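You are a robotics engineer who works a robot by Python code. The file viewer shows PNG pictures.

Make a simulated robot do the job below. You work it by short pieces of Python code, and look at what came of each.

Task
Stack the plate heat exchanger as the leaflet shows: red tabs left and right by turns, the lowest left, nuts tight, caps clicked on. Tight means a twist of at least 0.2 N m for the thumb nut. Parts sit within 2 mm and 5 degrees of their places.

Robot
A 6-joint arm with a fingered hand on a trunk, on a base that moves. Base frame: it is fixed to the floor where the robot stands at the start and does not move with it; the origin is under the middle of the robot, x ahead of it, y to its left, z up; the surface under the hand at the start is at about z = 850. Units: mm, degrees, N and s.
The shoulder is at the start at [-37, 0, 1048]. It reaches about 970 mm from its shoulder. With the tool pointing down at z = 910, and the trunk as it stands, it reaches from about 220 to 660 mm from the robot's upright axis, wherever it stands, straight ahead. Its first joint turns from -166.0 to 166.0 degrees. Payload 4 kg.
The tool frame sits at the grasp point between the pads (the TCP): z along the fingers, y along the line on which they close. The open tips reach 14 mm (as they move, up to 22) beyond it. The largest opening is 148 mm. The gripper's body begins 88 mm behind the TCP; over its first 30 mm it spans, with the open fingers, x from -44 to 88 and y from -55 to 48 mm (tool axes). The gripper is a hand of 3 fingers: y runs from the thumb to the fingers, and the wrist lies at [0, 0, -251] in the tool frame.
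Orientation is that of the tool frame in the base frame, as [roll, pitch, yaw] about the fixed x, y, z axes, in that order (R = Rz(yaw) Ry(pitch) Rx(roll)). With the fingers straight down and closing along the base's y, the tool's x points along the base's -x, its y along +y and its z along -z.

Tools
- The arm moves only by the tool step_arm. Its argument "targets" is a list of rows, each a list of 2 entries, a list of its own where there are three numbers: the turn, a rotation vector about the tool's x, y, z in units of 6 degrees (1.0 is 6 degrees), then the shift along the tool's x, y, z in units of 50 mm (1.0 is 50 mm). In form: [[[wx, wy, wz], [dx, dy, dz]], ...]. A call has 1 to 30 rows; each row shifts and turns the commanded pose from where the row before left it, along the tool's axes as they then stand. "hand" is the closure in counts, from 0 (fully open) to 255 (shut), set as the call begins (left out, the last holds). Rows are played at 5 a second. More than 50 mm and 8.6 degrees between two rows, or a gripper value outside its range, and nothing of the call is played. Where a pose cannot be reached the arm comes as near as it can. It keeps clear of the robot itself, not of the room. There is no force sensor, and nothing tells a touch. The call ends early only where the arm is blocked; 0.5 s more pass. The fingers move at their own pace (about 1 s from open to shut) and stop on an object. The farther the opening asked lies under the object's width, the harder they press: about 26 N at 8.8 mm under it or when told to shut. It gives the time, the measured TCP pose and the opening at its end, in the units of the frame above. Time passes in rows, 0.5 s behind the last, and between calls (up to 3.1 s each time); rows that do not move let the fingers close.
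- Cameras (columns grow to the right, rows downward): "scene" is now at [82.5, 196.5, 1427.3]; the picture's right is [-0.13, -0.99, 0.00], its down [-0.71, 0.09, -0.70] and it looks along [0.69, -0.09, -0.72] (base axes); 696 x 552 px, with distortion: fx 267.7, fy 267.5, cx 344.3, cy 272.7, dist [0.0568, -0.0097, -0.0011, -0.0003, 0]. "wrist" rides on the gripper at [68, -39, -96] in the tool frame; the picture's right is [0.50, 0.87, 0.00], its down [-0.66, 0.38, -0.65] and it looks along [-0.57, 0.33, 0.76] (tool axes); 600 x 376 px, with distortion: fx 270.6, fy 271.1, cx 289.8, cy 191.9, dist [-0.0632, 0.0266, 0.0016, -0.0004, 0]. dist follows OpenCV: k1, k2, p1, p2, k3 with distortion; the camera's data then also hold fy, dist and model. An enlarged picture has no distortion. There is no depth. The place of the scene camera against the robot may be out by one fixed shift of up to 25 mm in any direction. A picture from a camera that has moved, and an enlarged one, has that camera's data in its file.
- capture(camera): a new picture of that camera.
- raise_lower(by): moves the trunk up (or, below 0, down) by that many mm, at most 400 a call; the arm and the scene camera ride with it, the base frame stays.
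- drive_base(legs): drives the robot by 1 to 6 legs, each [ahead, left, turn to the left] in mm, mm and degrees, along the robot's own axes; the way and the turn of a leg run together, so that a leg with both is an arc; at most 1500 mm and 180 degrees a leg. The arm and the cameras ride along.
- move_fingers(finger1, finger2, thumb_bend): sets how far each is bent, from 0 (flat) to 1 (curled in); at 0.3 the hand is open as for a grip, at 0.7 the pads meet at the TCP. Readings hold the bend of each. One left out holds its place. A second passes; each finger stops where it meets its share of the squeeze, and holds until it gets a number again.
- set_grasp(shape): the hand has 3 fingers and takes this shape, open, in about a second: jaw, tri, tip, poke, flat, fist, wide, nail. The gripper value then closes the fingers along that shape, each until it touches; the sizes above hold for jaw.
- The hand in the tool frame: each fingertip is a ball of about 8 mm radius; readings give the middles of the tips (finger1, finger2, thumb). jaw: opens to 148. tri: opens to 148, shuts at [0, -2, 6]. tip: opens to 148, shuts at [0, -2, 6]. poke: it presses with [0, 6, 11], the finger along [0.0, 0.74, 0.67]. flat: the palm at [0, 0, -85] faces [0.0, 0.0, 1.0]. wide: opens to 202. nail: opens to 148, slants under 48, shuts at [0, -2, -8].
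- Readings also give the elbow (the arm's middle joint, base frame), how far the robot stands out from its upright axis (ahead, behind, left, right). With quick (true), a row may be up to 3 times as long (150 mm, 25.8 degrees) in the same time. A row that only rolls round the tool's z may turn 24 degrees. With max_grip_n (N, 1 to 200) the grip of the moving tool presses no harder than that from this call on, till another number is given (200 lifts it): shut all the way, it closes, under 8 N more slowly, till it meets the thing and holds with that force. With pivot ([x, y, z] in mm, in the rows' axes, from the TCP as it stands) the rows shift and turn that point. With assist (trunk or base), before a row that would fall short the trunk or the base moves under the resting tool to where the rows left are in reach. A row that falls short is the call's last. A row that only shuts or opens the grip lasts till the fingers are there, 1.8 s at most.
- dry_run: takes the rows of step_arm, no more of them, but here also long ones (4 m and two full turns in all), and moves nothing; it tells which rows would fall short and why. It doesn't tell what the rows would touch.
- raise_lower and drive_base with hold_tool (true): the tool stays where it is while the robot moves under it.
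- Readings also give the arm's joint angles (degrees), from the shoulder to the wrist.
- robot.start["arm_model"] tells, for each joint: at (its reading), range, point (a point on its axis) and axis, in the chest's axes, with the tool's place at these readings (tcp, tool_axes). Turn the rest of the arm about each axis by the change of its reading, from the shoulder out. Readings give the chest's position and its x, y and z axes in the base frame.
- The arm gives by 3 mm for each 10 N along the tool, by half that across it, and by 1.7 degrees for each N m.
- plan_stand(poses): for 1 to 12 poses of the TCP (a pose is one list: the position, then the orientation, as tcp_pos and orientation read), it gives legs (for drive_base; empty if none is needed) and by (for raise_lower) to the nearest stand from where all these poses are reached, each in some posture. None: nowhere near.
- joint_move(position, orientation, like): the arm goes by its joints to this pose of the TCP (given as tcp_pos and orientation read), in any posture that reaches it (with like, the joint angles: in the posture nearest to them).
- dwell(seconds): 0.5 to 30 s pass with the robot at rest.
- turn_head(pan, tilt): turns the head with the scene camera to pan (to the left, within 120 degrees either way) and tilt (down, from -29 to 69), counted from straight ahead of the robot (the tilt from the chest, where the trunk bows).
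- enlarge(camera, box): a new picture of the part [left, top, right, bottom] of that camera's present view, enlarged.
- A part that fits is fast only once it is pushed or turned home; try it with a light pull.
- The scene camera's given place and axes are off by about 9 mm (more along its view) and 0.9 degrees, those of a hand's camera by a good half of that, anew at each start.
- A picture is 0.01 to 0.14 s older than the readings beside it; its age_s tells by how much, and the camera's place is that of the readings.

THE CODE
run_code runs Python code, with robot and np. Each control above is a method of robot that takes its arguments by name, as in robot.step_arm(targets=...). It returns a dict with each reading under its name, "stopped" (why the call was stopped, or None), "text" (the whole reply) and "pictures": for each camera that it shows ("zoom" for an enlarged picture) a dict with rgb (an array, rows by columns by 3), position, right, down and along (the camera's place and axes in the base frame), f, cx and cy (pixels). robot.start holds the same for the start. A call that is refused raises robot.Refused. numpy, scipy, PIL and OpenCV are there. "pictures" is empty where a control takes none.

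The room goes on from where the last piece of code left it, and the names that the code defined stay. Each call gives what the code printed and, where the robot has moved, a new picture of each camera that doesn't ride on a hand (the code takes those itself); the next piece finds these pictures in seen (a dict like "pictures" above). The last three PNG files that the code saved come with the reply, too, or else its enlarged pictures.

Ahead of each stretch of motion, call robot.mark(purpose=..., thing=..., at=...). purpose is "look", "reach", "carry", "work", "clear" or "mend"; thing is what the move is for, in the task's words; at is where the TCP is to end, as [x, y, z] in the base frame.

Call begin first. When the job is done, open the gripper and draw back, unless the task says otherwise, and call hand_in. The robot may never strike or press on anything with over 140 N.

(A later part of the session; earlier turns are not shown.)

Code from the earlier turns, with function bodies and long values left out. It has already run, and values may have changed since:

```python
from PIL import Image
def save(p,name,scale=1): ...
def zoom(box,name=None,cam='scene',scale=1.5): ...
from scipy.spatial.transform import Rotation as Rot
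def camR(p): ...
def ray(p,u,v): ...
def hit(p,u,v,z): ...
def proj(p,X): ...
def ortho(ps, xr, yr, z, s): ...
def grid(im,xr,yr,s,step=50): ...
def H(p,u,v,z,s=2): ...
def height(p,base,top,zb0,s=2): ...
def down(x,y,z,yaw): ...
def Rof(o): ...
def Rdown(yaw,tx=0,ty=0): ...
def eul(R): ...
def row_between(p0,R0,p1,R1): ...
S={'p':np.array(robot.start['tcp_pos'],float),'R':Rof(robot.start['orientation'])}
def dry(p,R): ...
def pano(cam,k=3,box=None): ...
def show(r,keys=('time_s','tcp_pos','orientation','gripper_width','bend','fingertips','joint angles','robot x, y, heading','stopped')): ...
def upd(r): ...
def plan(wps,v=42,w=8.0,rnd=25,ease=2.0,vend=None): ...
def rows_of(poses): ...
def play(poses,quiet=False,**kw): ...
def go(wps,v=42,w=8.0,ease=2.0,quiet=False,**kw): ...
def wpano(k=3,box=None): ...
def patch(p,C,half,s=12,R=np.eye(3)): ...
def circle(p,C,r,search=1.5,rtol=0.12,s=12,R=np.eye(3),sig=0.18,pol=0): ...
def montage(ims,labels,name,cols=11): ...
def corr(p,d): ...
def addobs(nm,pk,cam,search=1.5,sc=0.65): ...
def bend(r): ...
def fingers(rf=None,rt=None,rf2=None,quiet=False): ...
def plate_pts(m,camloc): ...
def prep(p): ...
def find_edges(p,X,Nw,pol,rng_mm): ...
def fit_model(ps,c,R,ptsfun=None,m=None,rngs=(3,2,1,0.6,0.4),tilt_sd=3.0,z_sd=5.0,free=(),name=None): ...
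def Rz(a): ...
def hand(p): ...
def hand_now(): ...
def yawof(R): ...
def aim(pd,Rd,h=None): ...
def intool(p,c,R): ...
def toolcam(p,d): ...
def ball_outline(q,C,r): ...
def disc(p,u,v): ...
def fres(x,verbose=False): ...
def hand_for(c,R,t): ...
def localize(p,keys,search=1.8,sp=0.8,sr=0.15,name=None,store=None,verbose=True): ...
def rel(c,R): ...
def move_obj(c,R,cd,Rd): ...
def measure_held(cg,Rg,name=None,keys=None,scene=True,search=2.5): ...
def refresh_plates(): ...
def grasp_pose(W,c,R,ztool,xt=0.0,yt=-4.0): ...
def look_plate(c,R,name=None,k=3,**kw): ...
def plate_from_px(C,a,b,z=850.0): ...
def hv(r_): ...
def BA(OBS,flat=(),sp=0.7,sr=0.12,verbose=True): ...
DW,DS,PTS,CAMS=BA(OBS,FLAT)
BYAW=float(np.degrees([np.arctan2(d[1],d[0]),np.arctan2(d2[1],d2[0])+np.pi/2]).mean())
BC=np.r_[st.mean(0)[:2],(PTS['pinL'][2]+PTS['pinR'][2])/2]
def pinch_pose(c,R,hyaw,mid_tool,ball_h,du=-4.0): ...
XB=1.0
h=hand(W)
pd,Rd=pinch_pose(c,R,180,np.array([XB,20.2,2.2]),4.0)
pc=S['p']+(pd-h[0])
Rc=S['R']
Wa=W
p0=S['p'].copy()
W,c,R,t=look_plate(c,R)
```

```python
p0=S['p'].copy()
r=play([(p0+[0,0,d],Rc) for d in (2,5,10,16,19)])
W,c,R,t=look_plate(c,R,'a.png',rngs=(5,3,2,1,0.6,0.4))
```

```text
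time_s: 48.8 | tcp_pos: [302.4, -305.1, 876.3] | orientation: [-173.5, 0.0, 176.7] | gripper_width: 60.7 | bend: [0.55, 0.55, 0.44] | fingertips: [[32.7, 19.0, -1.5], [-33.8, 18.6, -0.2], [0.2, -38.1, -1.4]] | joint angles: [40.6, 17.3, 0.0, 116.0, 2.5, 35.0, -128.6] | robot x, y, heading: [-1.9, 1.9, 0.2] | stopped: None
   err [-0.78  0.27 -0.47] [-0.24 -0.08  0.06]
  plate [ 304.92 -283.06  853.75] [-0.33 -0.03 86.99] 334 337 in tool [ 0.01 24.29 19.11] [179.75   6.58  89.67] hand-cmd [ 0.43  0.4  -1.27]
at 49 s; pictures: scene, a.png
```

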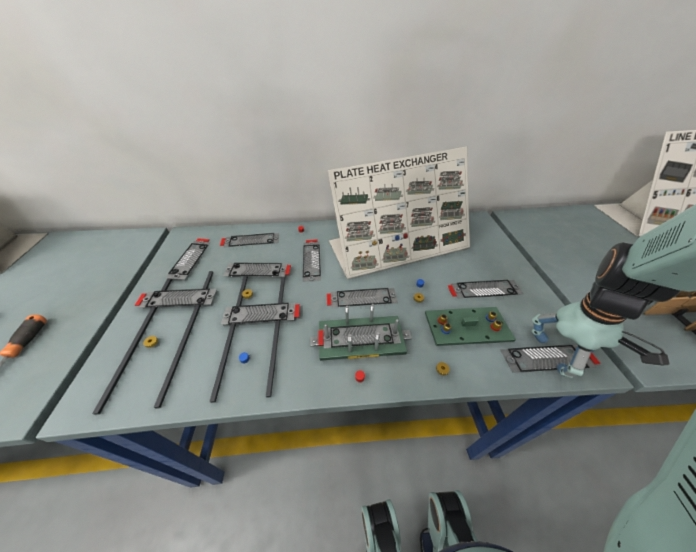

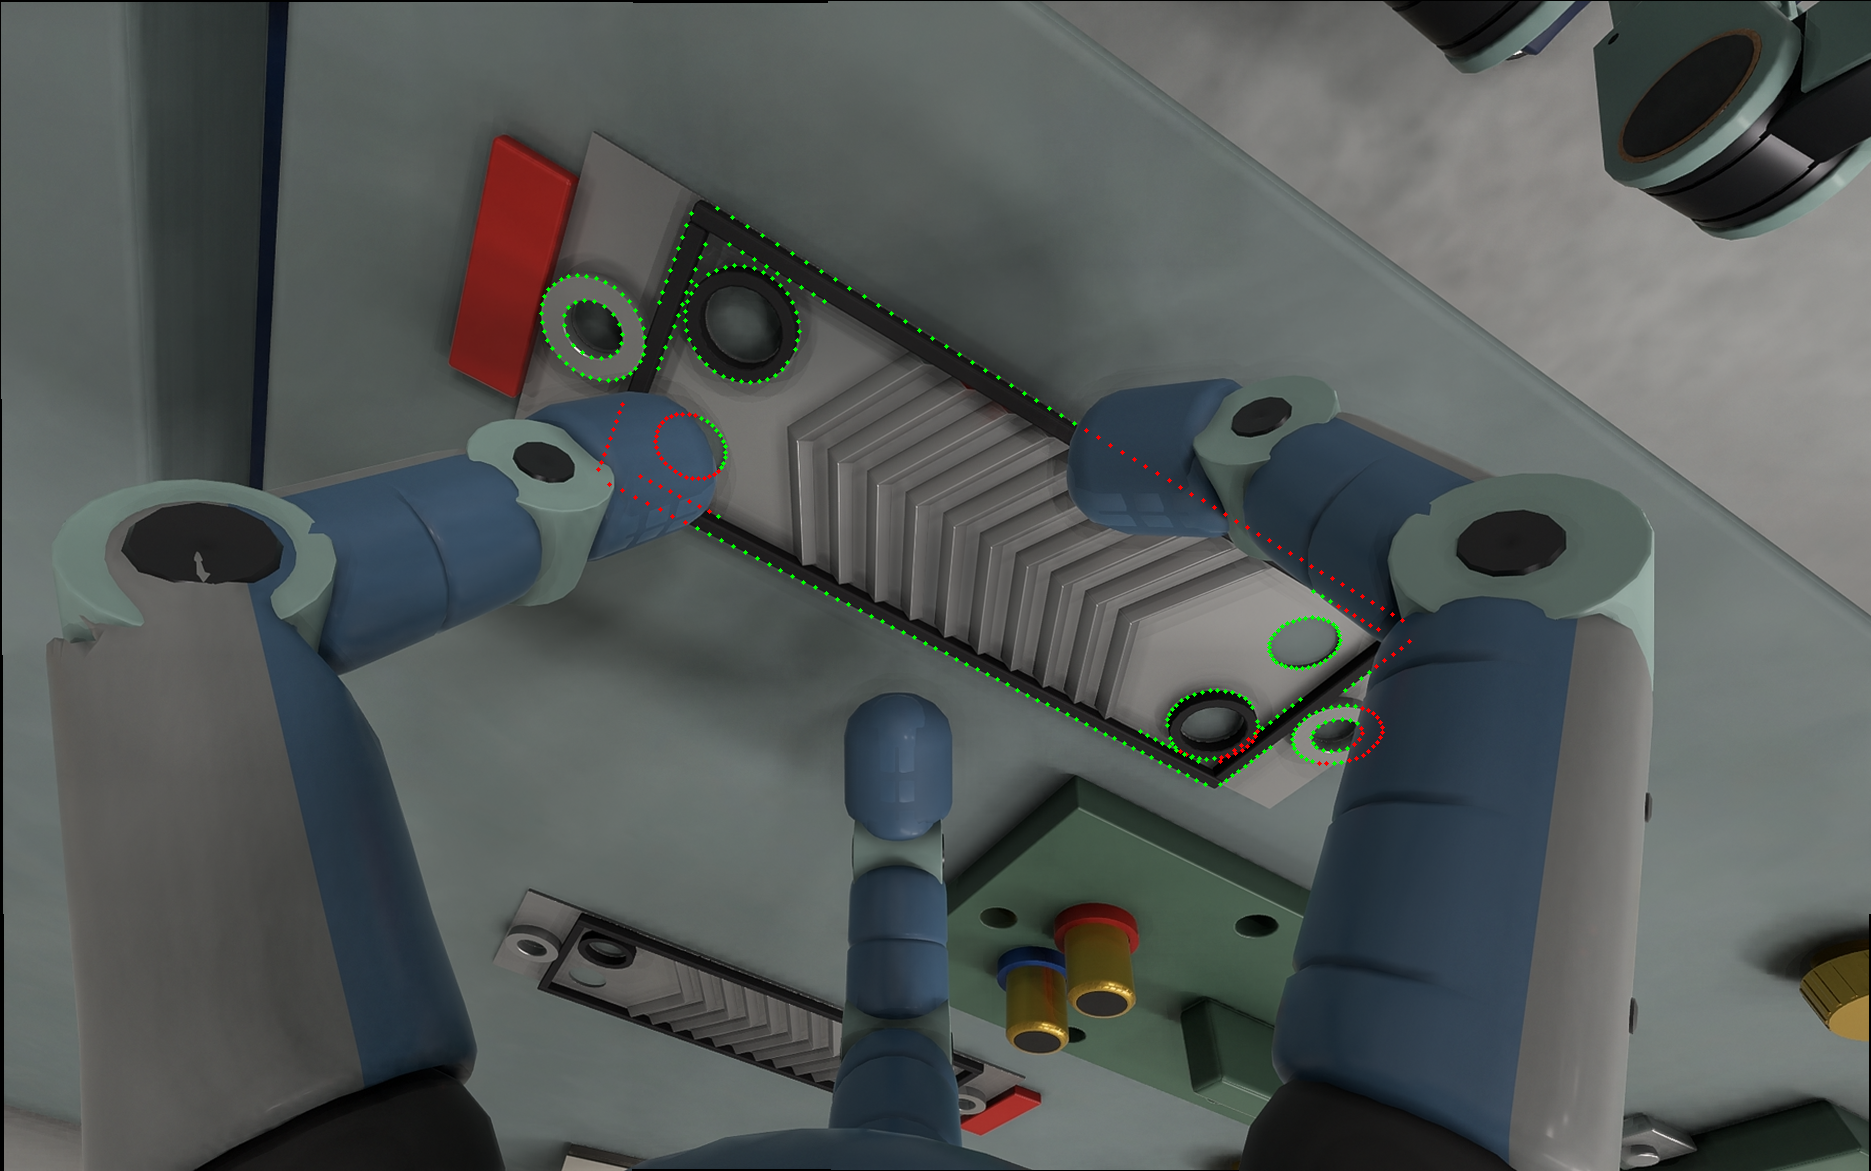

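```python
h=hand(W); XB=-0.5
pd,Rd=pinch_pose(c,R,180,np.array([XB,20.5,6.0]),4.0); pc=S['p']+(pd-h[0]); pc[2]-=0.5; print(pd,pc)
r=upd(robot.set_grasp(shape='jaw'))
r=play([(np.r_[pc[:2],S['p'][2]],Rc)]*4,hand=hv(41.5),max_grip_n=26)
r=go([(pc,Rc,5)],ease=1)
W,c,R,t=look_plate(c,R); Wa=W
r=play([(pc,Rc)]*2,hand=hv(33.5))
W,c,R,t=look_plate(c,R)
Image.fromarray(np.vstack([Wa['rgb'][250:900,350:1650],W['rgb'][250:900,350:1650]])).save('a.png')
```

```text
[ 303.18 -306.62  862.75] [ 302.74 -307.02  863.51]
time_s: 51.1 | tcp_pos: [302.9, -306.5, 875.1] | orientation: [-173.5, 0.0, 176.6] | gripper_width: 85.5 | bend: [0.5, 0.5, 0.45] | fingertips: [[38.5, 22.3, 6.0], [-38.6, 21.4, 5.4], [-0.2, -53.0, 5.9]] | joint angles: [40.8, 17.5, 0.0, 115.8, 2.6, 35.0, -128.8] | robot x, y, heading: [-1.9, 1.9, 0.2] | stopped: None
   err [ 0.16  0.52 -1.67] [-0.24 -0.07  0.16]
time_s: 52.4 | tcp_pos: [303.8, -306.4, 867.7] | orientation: [-173.8, 0.0, 176.7] | gripper_width: 66.2 | bend: [0.53, 0.53, 0.52] | fingertips: [[35.2, 20.0, 5.0], [-33.6, 19.2, 4.8], [-0.1, -41.3, 6.6]] | joint angles: [40.8, 18.5, 0.0, 115.9, 3.1, 33.9, -129.3] | robot x, y, heading: [-1.9, 1.9, 0.2] | stopped: None
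   err [1.06 0.62 4.19] [-0.54 -0.08  0.06]
  plate [ 303.46 -283.37  853.87] [-0.23 -0.05 86.92] 266 274 in tool [ 0.17 25.31 10.73] [179.82   6.32  89.72] hand-cmd [-0.55 -0.31  3.79]
time_s: 54.1 | tcp_pos: [303.7, -306.0, 867.8] | orientation: [-173.8, 0.0, 176.7] | gripper_width: 52.8 | bend: [0.56, 0.56, 0.56] | fingertips: [[29.3, 17.0, 5.8], [-30.0, 16.0, 6.0], [0.2, -34.0, 6.7]] | joint angles: [40.8, 18.5, 0.0, 115.9, 3.1, 34.0, -129.3] | robot x, y, heading: [-1.9, 1.9, 0.2] | stopped: None
   err [0.96 1.02 4.29] [-0.54 -0.08  0.06]
  plate [ 303.97 -283.48  853.94] [-0.24 -0.03 86.96] 241 248 in tool [-0.52 24.85 10.83] [179.78   6.24  89.66] hand-cmd [-0.7   0.08  3.88]
at 54 s; pictures: scene, a.png
```

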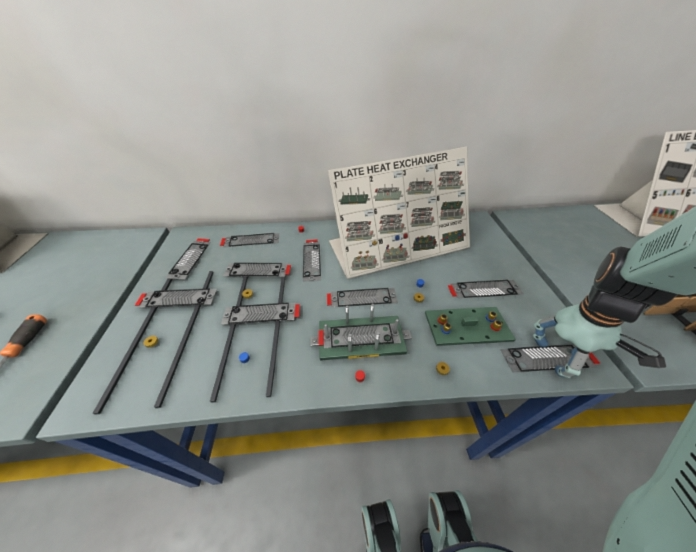

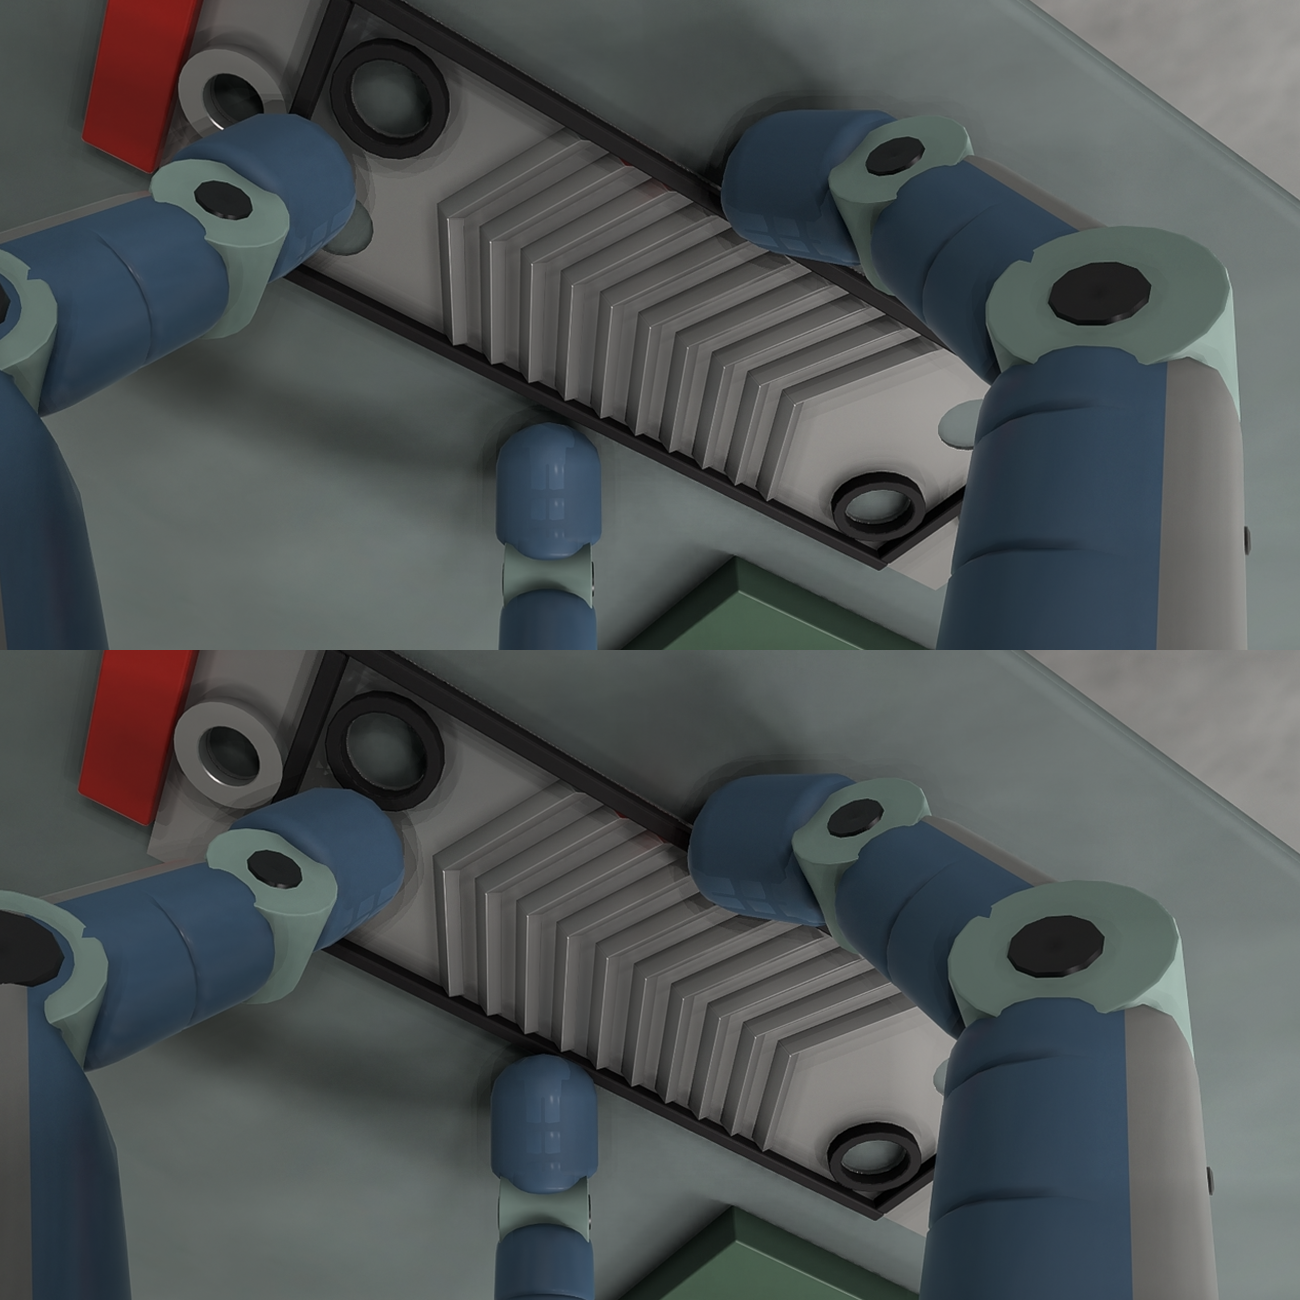

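```python
p0=S['p'].copy()
r=play([(p0+[0,0,d],Rc) for d in (2,4.5,7,11,16)])
W,c,R,t=look_plate(c,R,'a.png',rngs=(5,3,2,1,0.6,0.4))
```

```text
time_s: 55.6 | tcp_pos: [303.1, -308.8, 878.7] | orientation: [-173.3, 0.0, 176.6] | gripper_width: 51.6 | bend: [0.56, 0.55, 0.56] | fingertips: [[29.1, 16.8, 5.5], [-30.1, 18.2, 7.3], [0.2, -34.0, 6.7]] | joint angles: [41.0, 17.1, 0.0, 115.7, 2.6, 35.5, -129.0] | robot x, y, heading: [-1.9, 1.9, 0.2] | stopped: None
   err [ 0.36 -1.78 -0.81] [-0.04 -0.07  0.16]
  plate [ 304.48 -285.66  860.37] [ 1.05 -2.18 86.72] 157 194 in tool [-1.13 25.56 16.2 ] [-178.84    8.77   89.92] hand-cmd [-0.81 -2.06 -0.12]
at 56 s; pictures: scene, a.png
```

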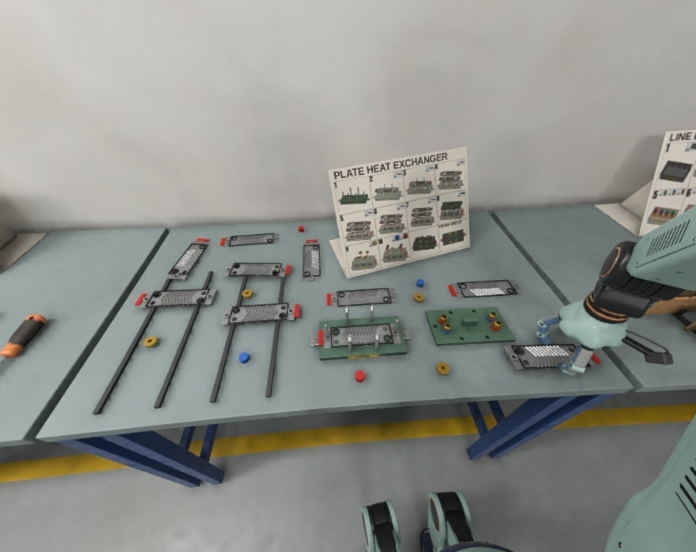

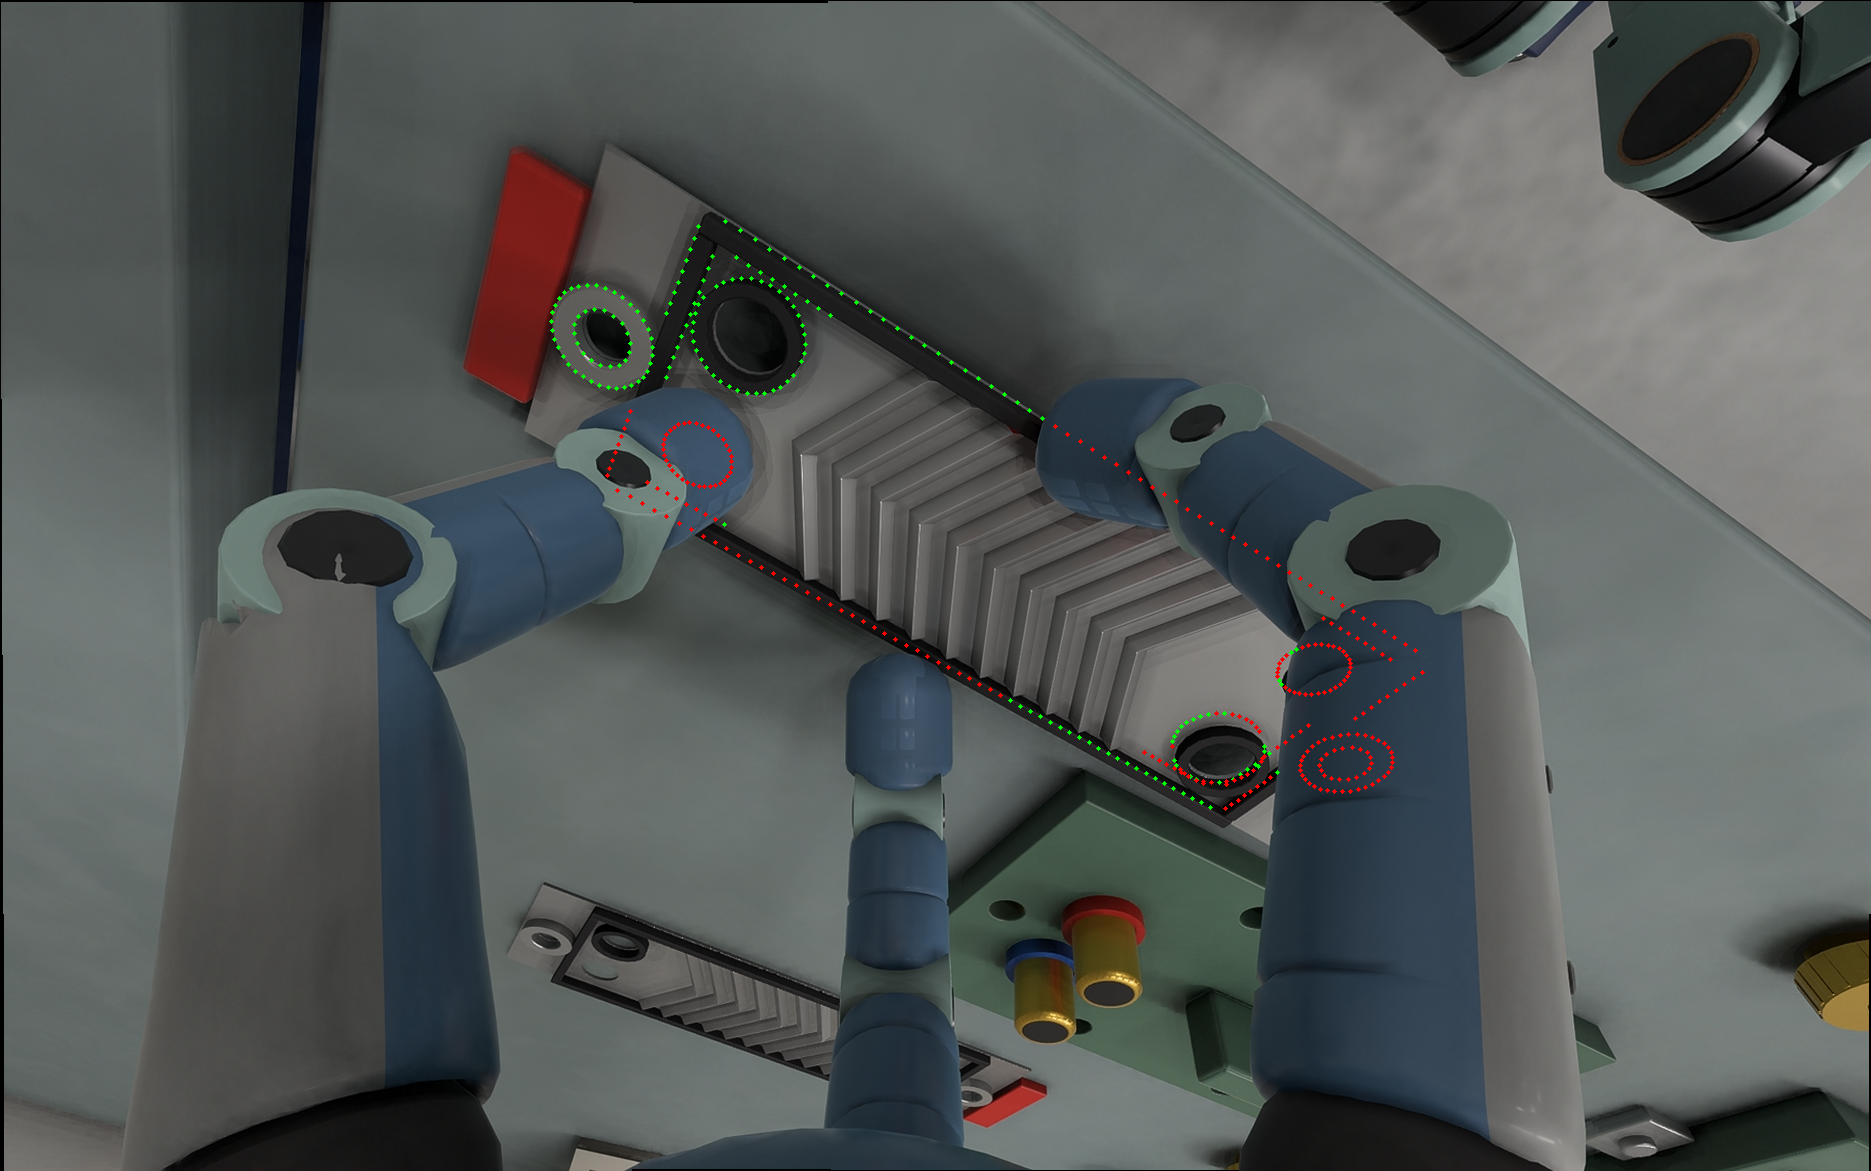

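```python
C=corr(W,DW); best=None
for dp in (0,-2,-4):
  for dz in (0,3):
    c2,R2,i2=fit_model([C],c+[0,0,dz],R@Rot.from_rotvec([-1,dp,0],degrees=True).as_matrix(),tilt_sd=8,z_sd=10)
    if best is None or i2['inl']>best[2]['inl']: best=(c2,R2,i2)
c,R,i=best; c,R,i=fit_model([C],c,R,name='a.png',tilt_sd=8); t=intool(W,c,R); print(c,eul(R),i['inl'],i['n'],t[0],eul(t[1]))
Sp=pano('scene',6,[495,310,611,402]); CS=corr(Sp,DS); c2,R2,i2=fit_model([CS],c,R); print(c2,eul(R2),i2['inl']); save(CS,'b.png',2)
```

```text
[ 304.3  -285.75  862.47] [-0.22 -3.6  86.76] 243 245 [-0.95 25.21 14.13] [179.89  10.19  89.88]
[ 305.91 -285.34  862.11] [ 0.26 -3.7  86.77] 278
at 56 s; pictures: a.png, b.png
```

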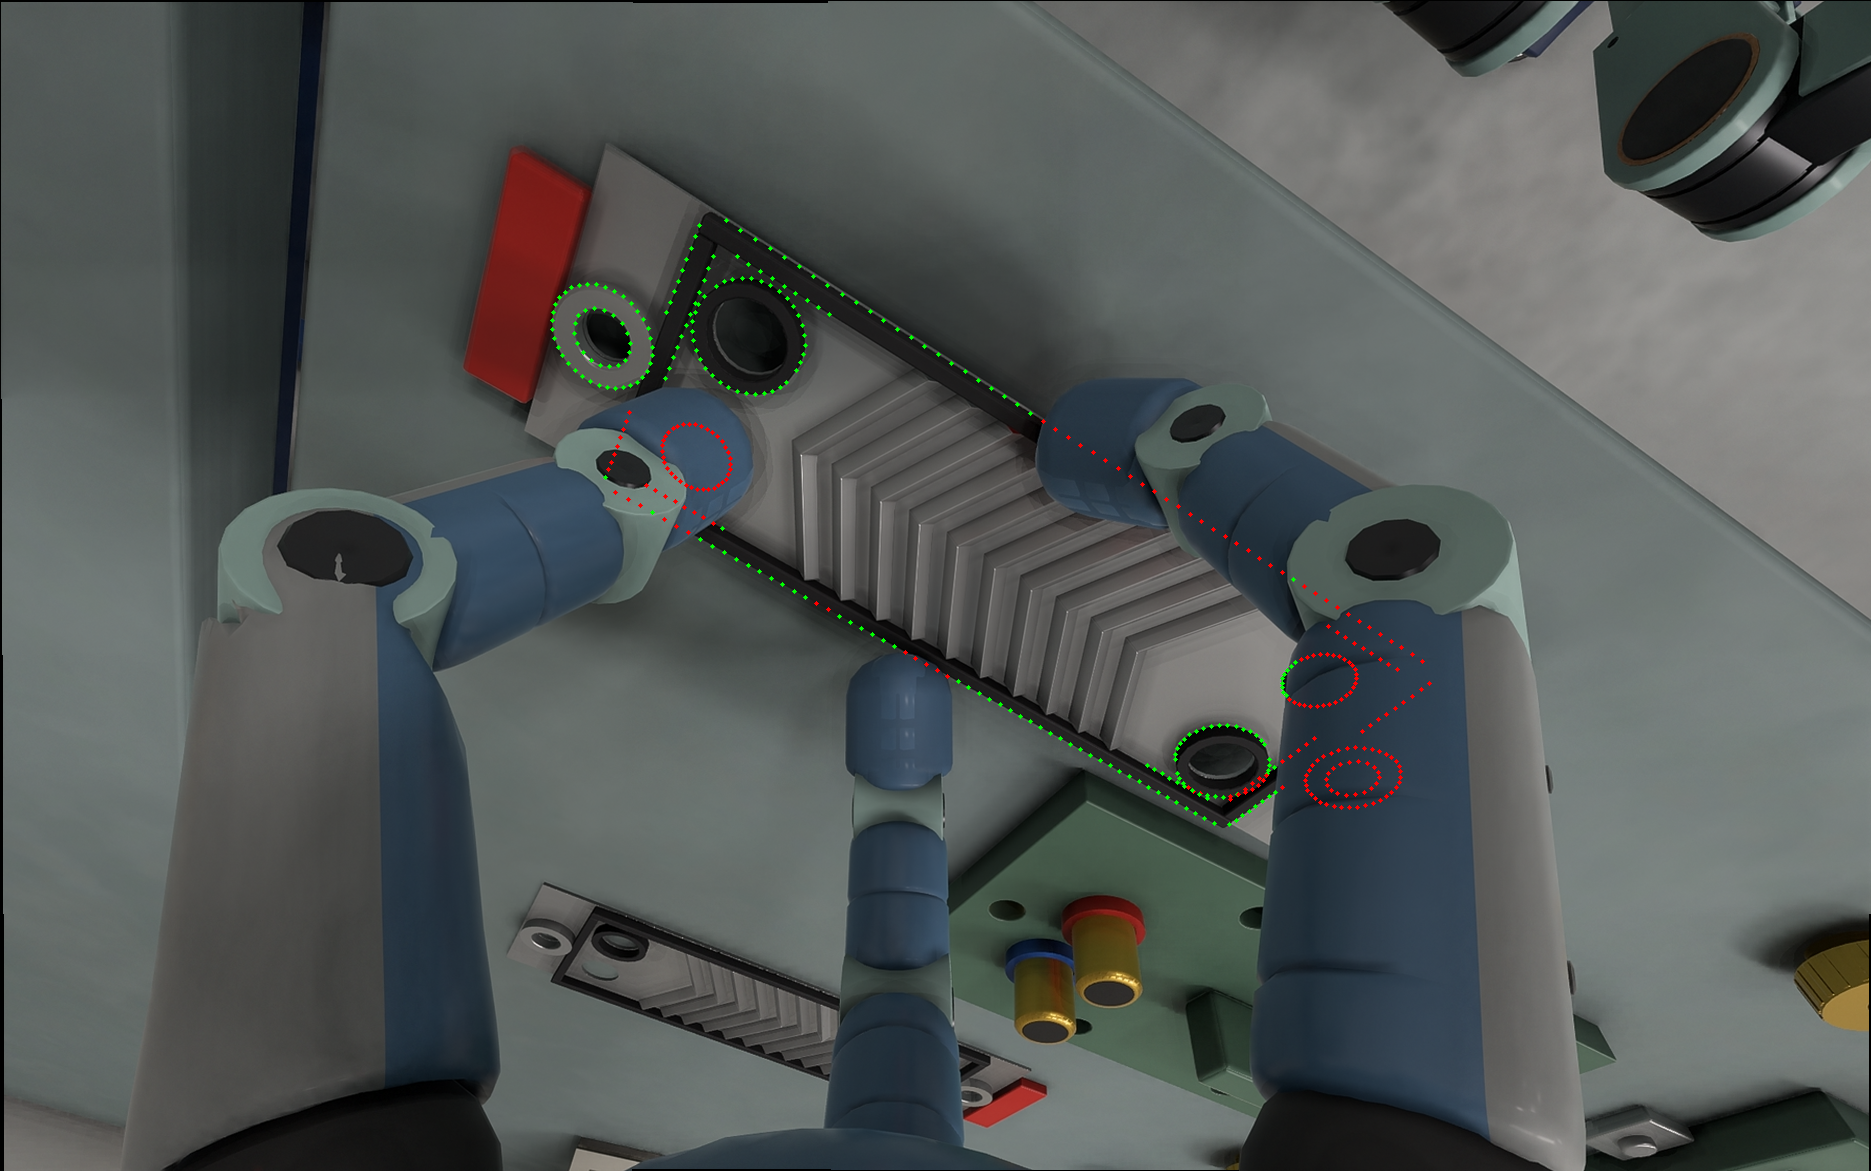

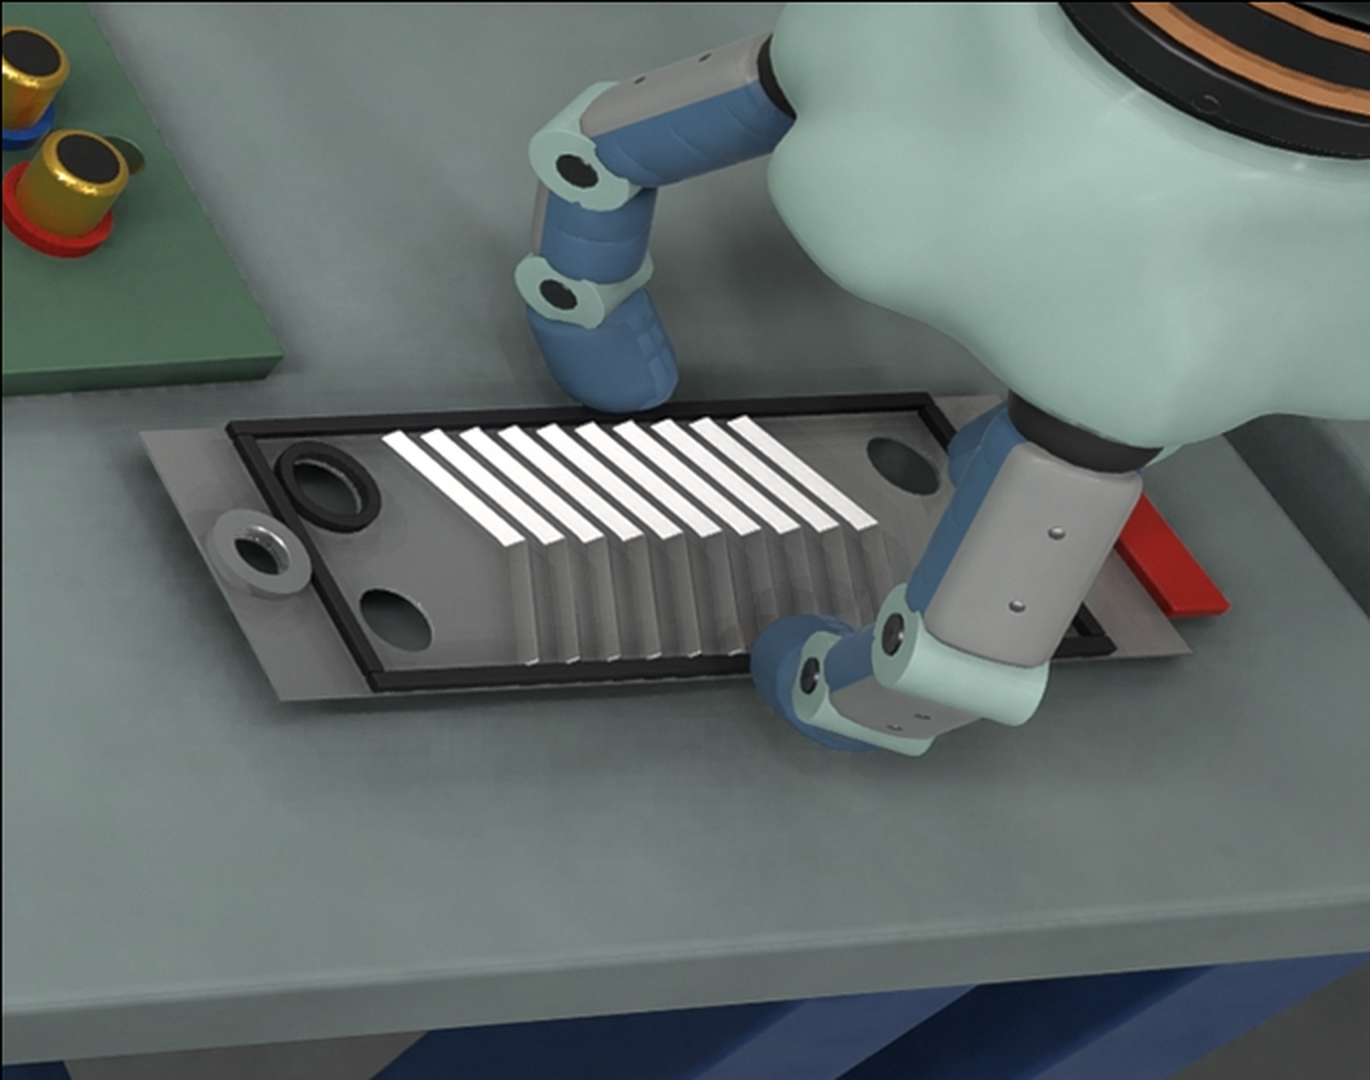

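```python
r=play([(S['p'],S['R'])]*3,hand=hv(30),max_grip_n=10)
W,c,R,t=look_plate(c,R,'a.png',rngs=(5,3,2,2,1,0.6,0.4),tilt_sd=8,z_sd=10)
```

```text
time_s: 57.3 | tcp_pos: [303.0, -308.6, 878.5] | orientation: [-173.4, 0.0, 176.6] | gripper_width: 45.2 | bend: [0.55, 0.55, 0.58] | fingertips: [[29.2, 17.1, 6.3], [-30.1, 18.2, 7.3], [-0.4, -30.1, 5.8]] | joint angles: [41.0, 17.1, 0.0, 115.7, 2.6, 35.5, -129.0] | robot x, y, heading: [-1.9, 1.9, 0.2] | stopped: None
   err [ 0.26 -1.58 -1.01] [-0.14 -0.07  0.16]
  plate [ 304.   -285.89  861.59] [-0.5  -4.3  86.71] 233 236 in tool [-0.71 25.09 14.82] [179.6   10.87  89.93] hand-cmd [-0.85 -2.03 -0.34]
at 57 s; pictures: scene, a.png
```

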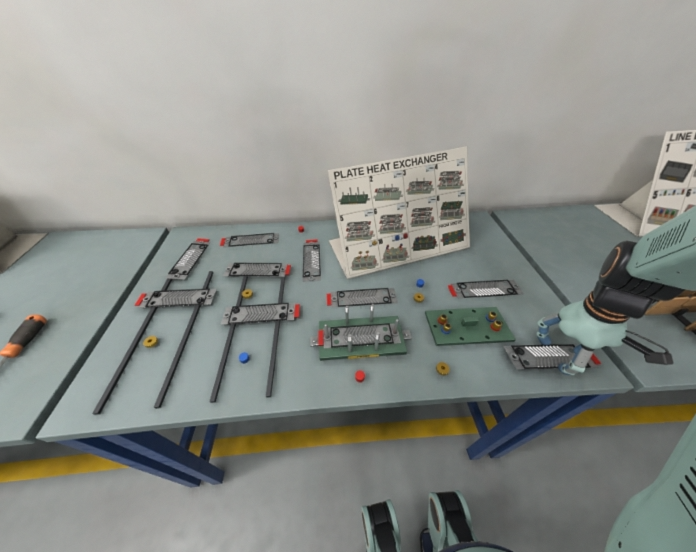

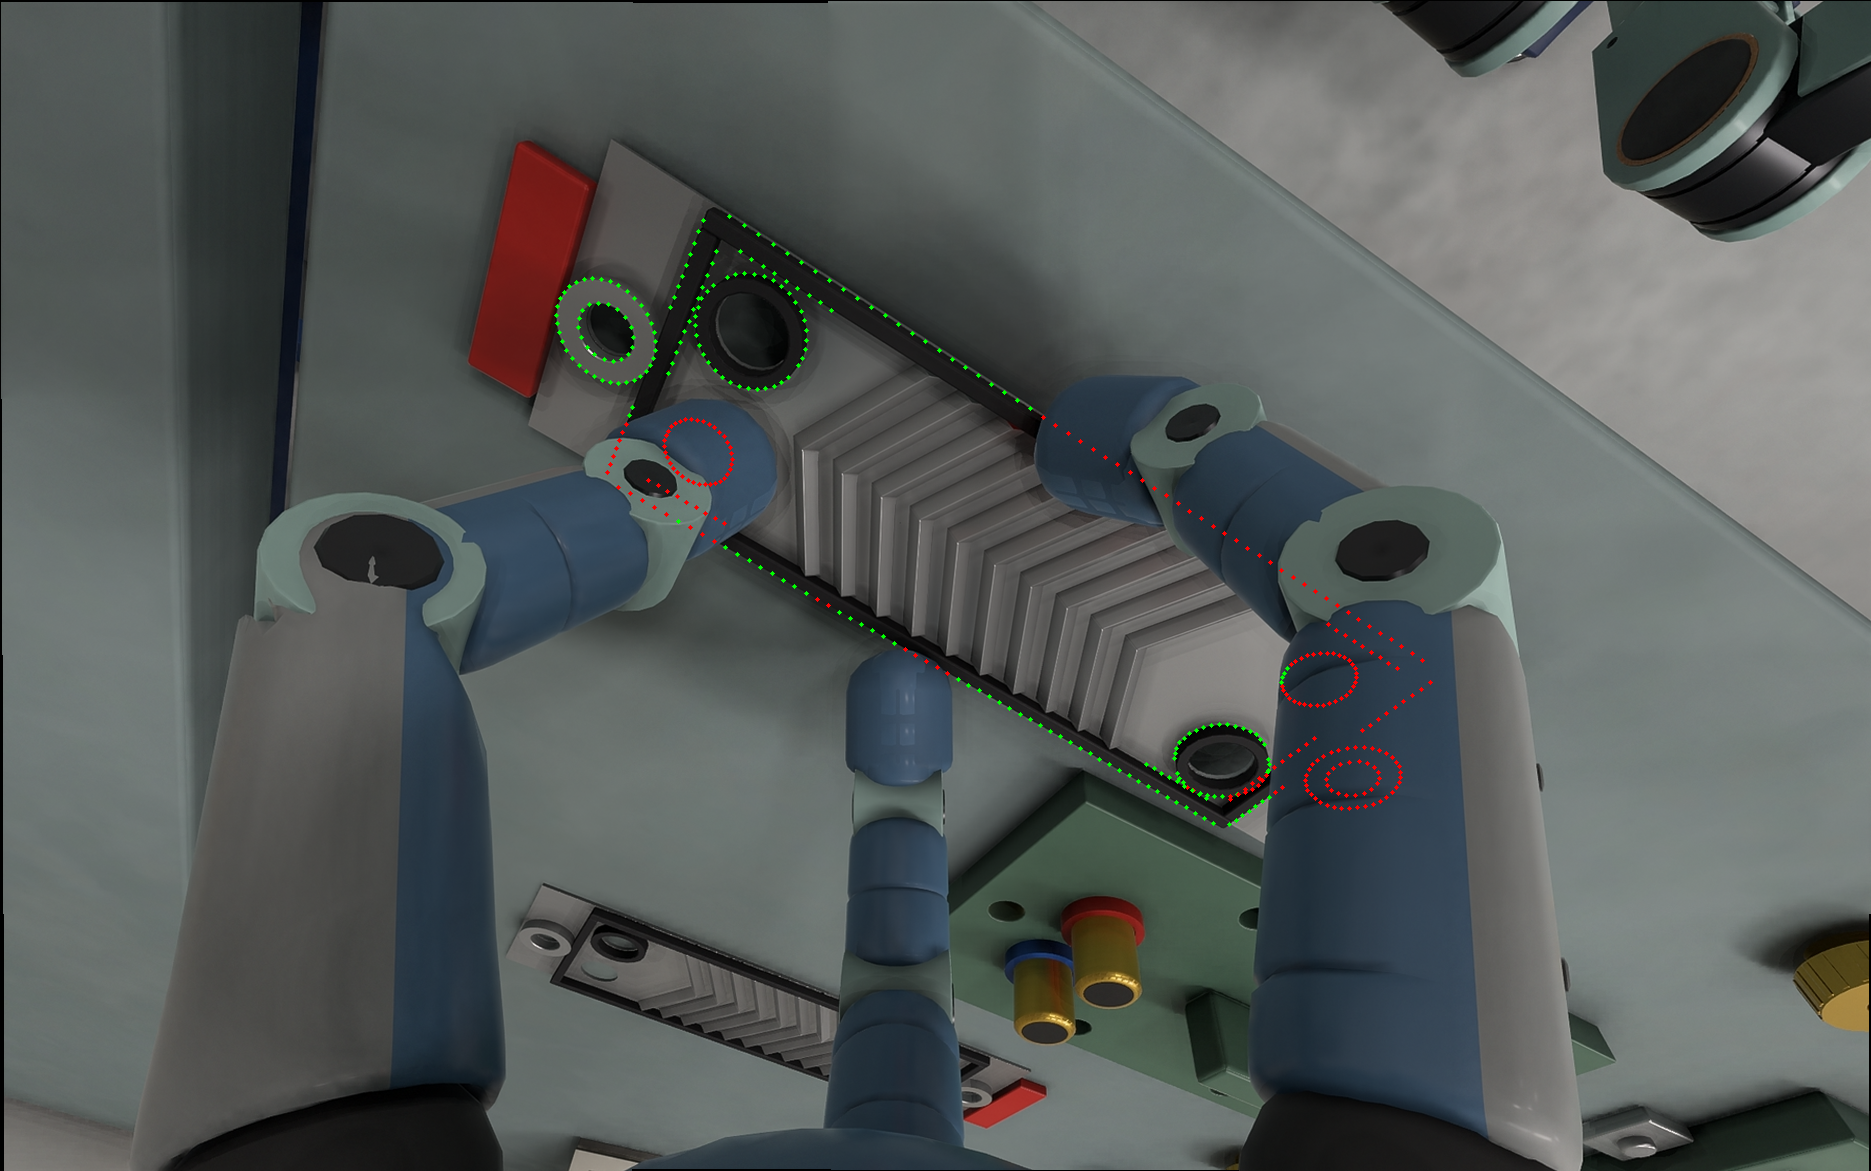

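```python
robot.mark(purpose='carry',thing='second plate (tab right)',at=[406,92,885])
pd,Rd=hand_for(np.r_[BC[:2],941],Rz(BYAW),t); pd=pd+[0,0,1.0]; print(pd,eul(Rd))
p0=S['p'].copy()
r=go([(p0+[0,0,20],S['R'],8),(np.r_[p0[0]+5,p0[1]+15,950],Rd,22),(np.r_[pd[0]-15,pd[1]-60,972],Rd,34),(pd,Rd,18)],ease=2.5)
W=wpano(3); h=hand(W); C=corr(W,DW); c,R,i=fit_model([C],h[0]+h[1]@t[0],h[1]@t[1],name='a.png',tilt_sd=8); t=intool(W,c,R)
print(c,rel(c,R),i['inl'],'in tool',t[0],eul(t[1]))
z=zoom([300,270,430,373],'b.png',scale=2)
```

```text
[405.7   94.65 961.28] [-169.13   -0.39  176.68]
time_s: 62.0 | tcp_pos: [405.5, 94.5, 961.0] | orientation: [-169.2, -0.4, 176.7] | gripper_width: 45.0 | bend: [0.56, 0.56, 0.58] | fingertips: [[29.0, 15.9, 6.4], [-30.4, 15.0, 8.0], [-0.4, -30.1, 5.8]] | joint angles: [-18.9, 11.1, 0.0, 105.9, -15.4, 58.6, -59.3] | robot x, y, heading: [-1.9, 1.9, 0.2] | stopped: None
   err [-0.2  -0.15 -0.28] [-0.07  0.01 -0.02]
[407.07 113.56 943.48] along -2.89 across 0.32 over pins 26.24 angles [ 0.1  -1.03 -0.62] 226 in tool [-1.08 23.31 14.42] [179.89  11.8   90.54]
at 62 s; pictures: scene, a.png, b.png
```

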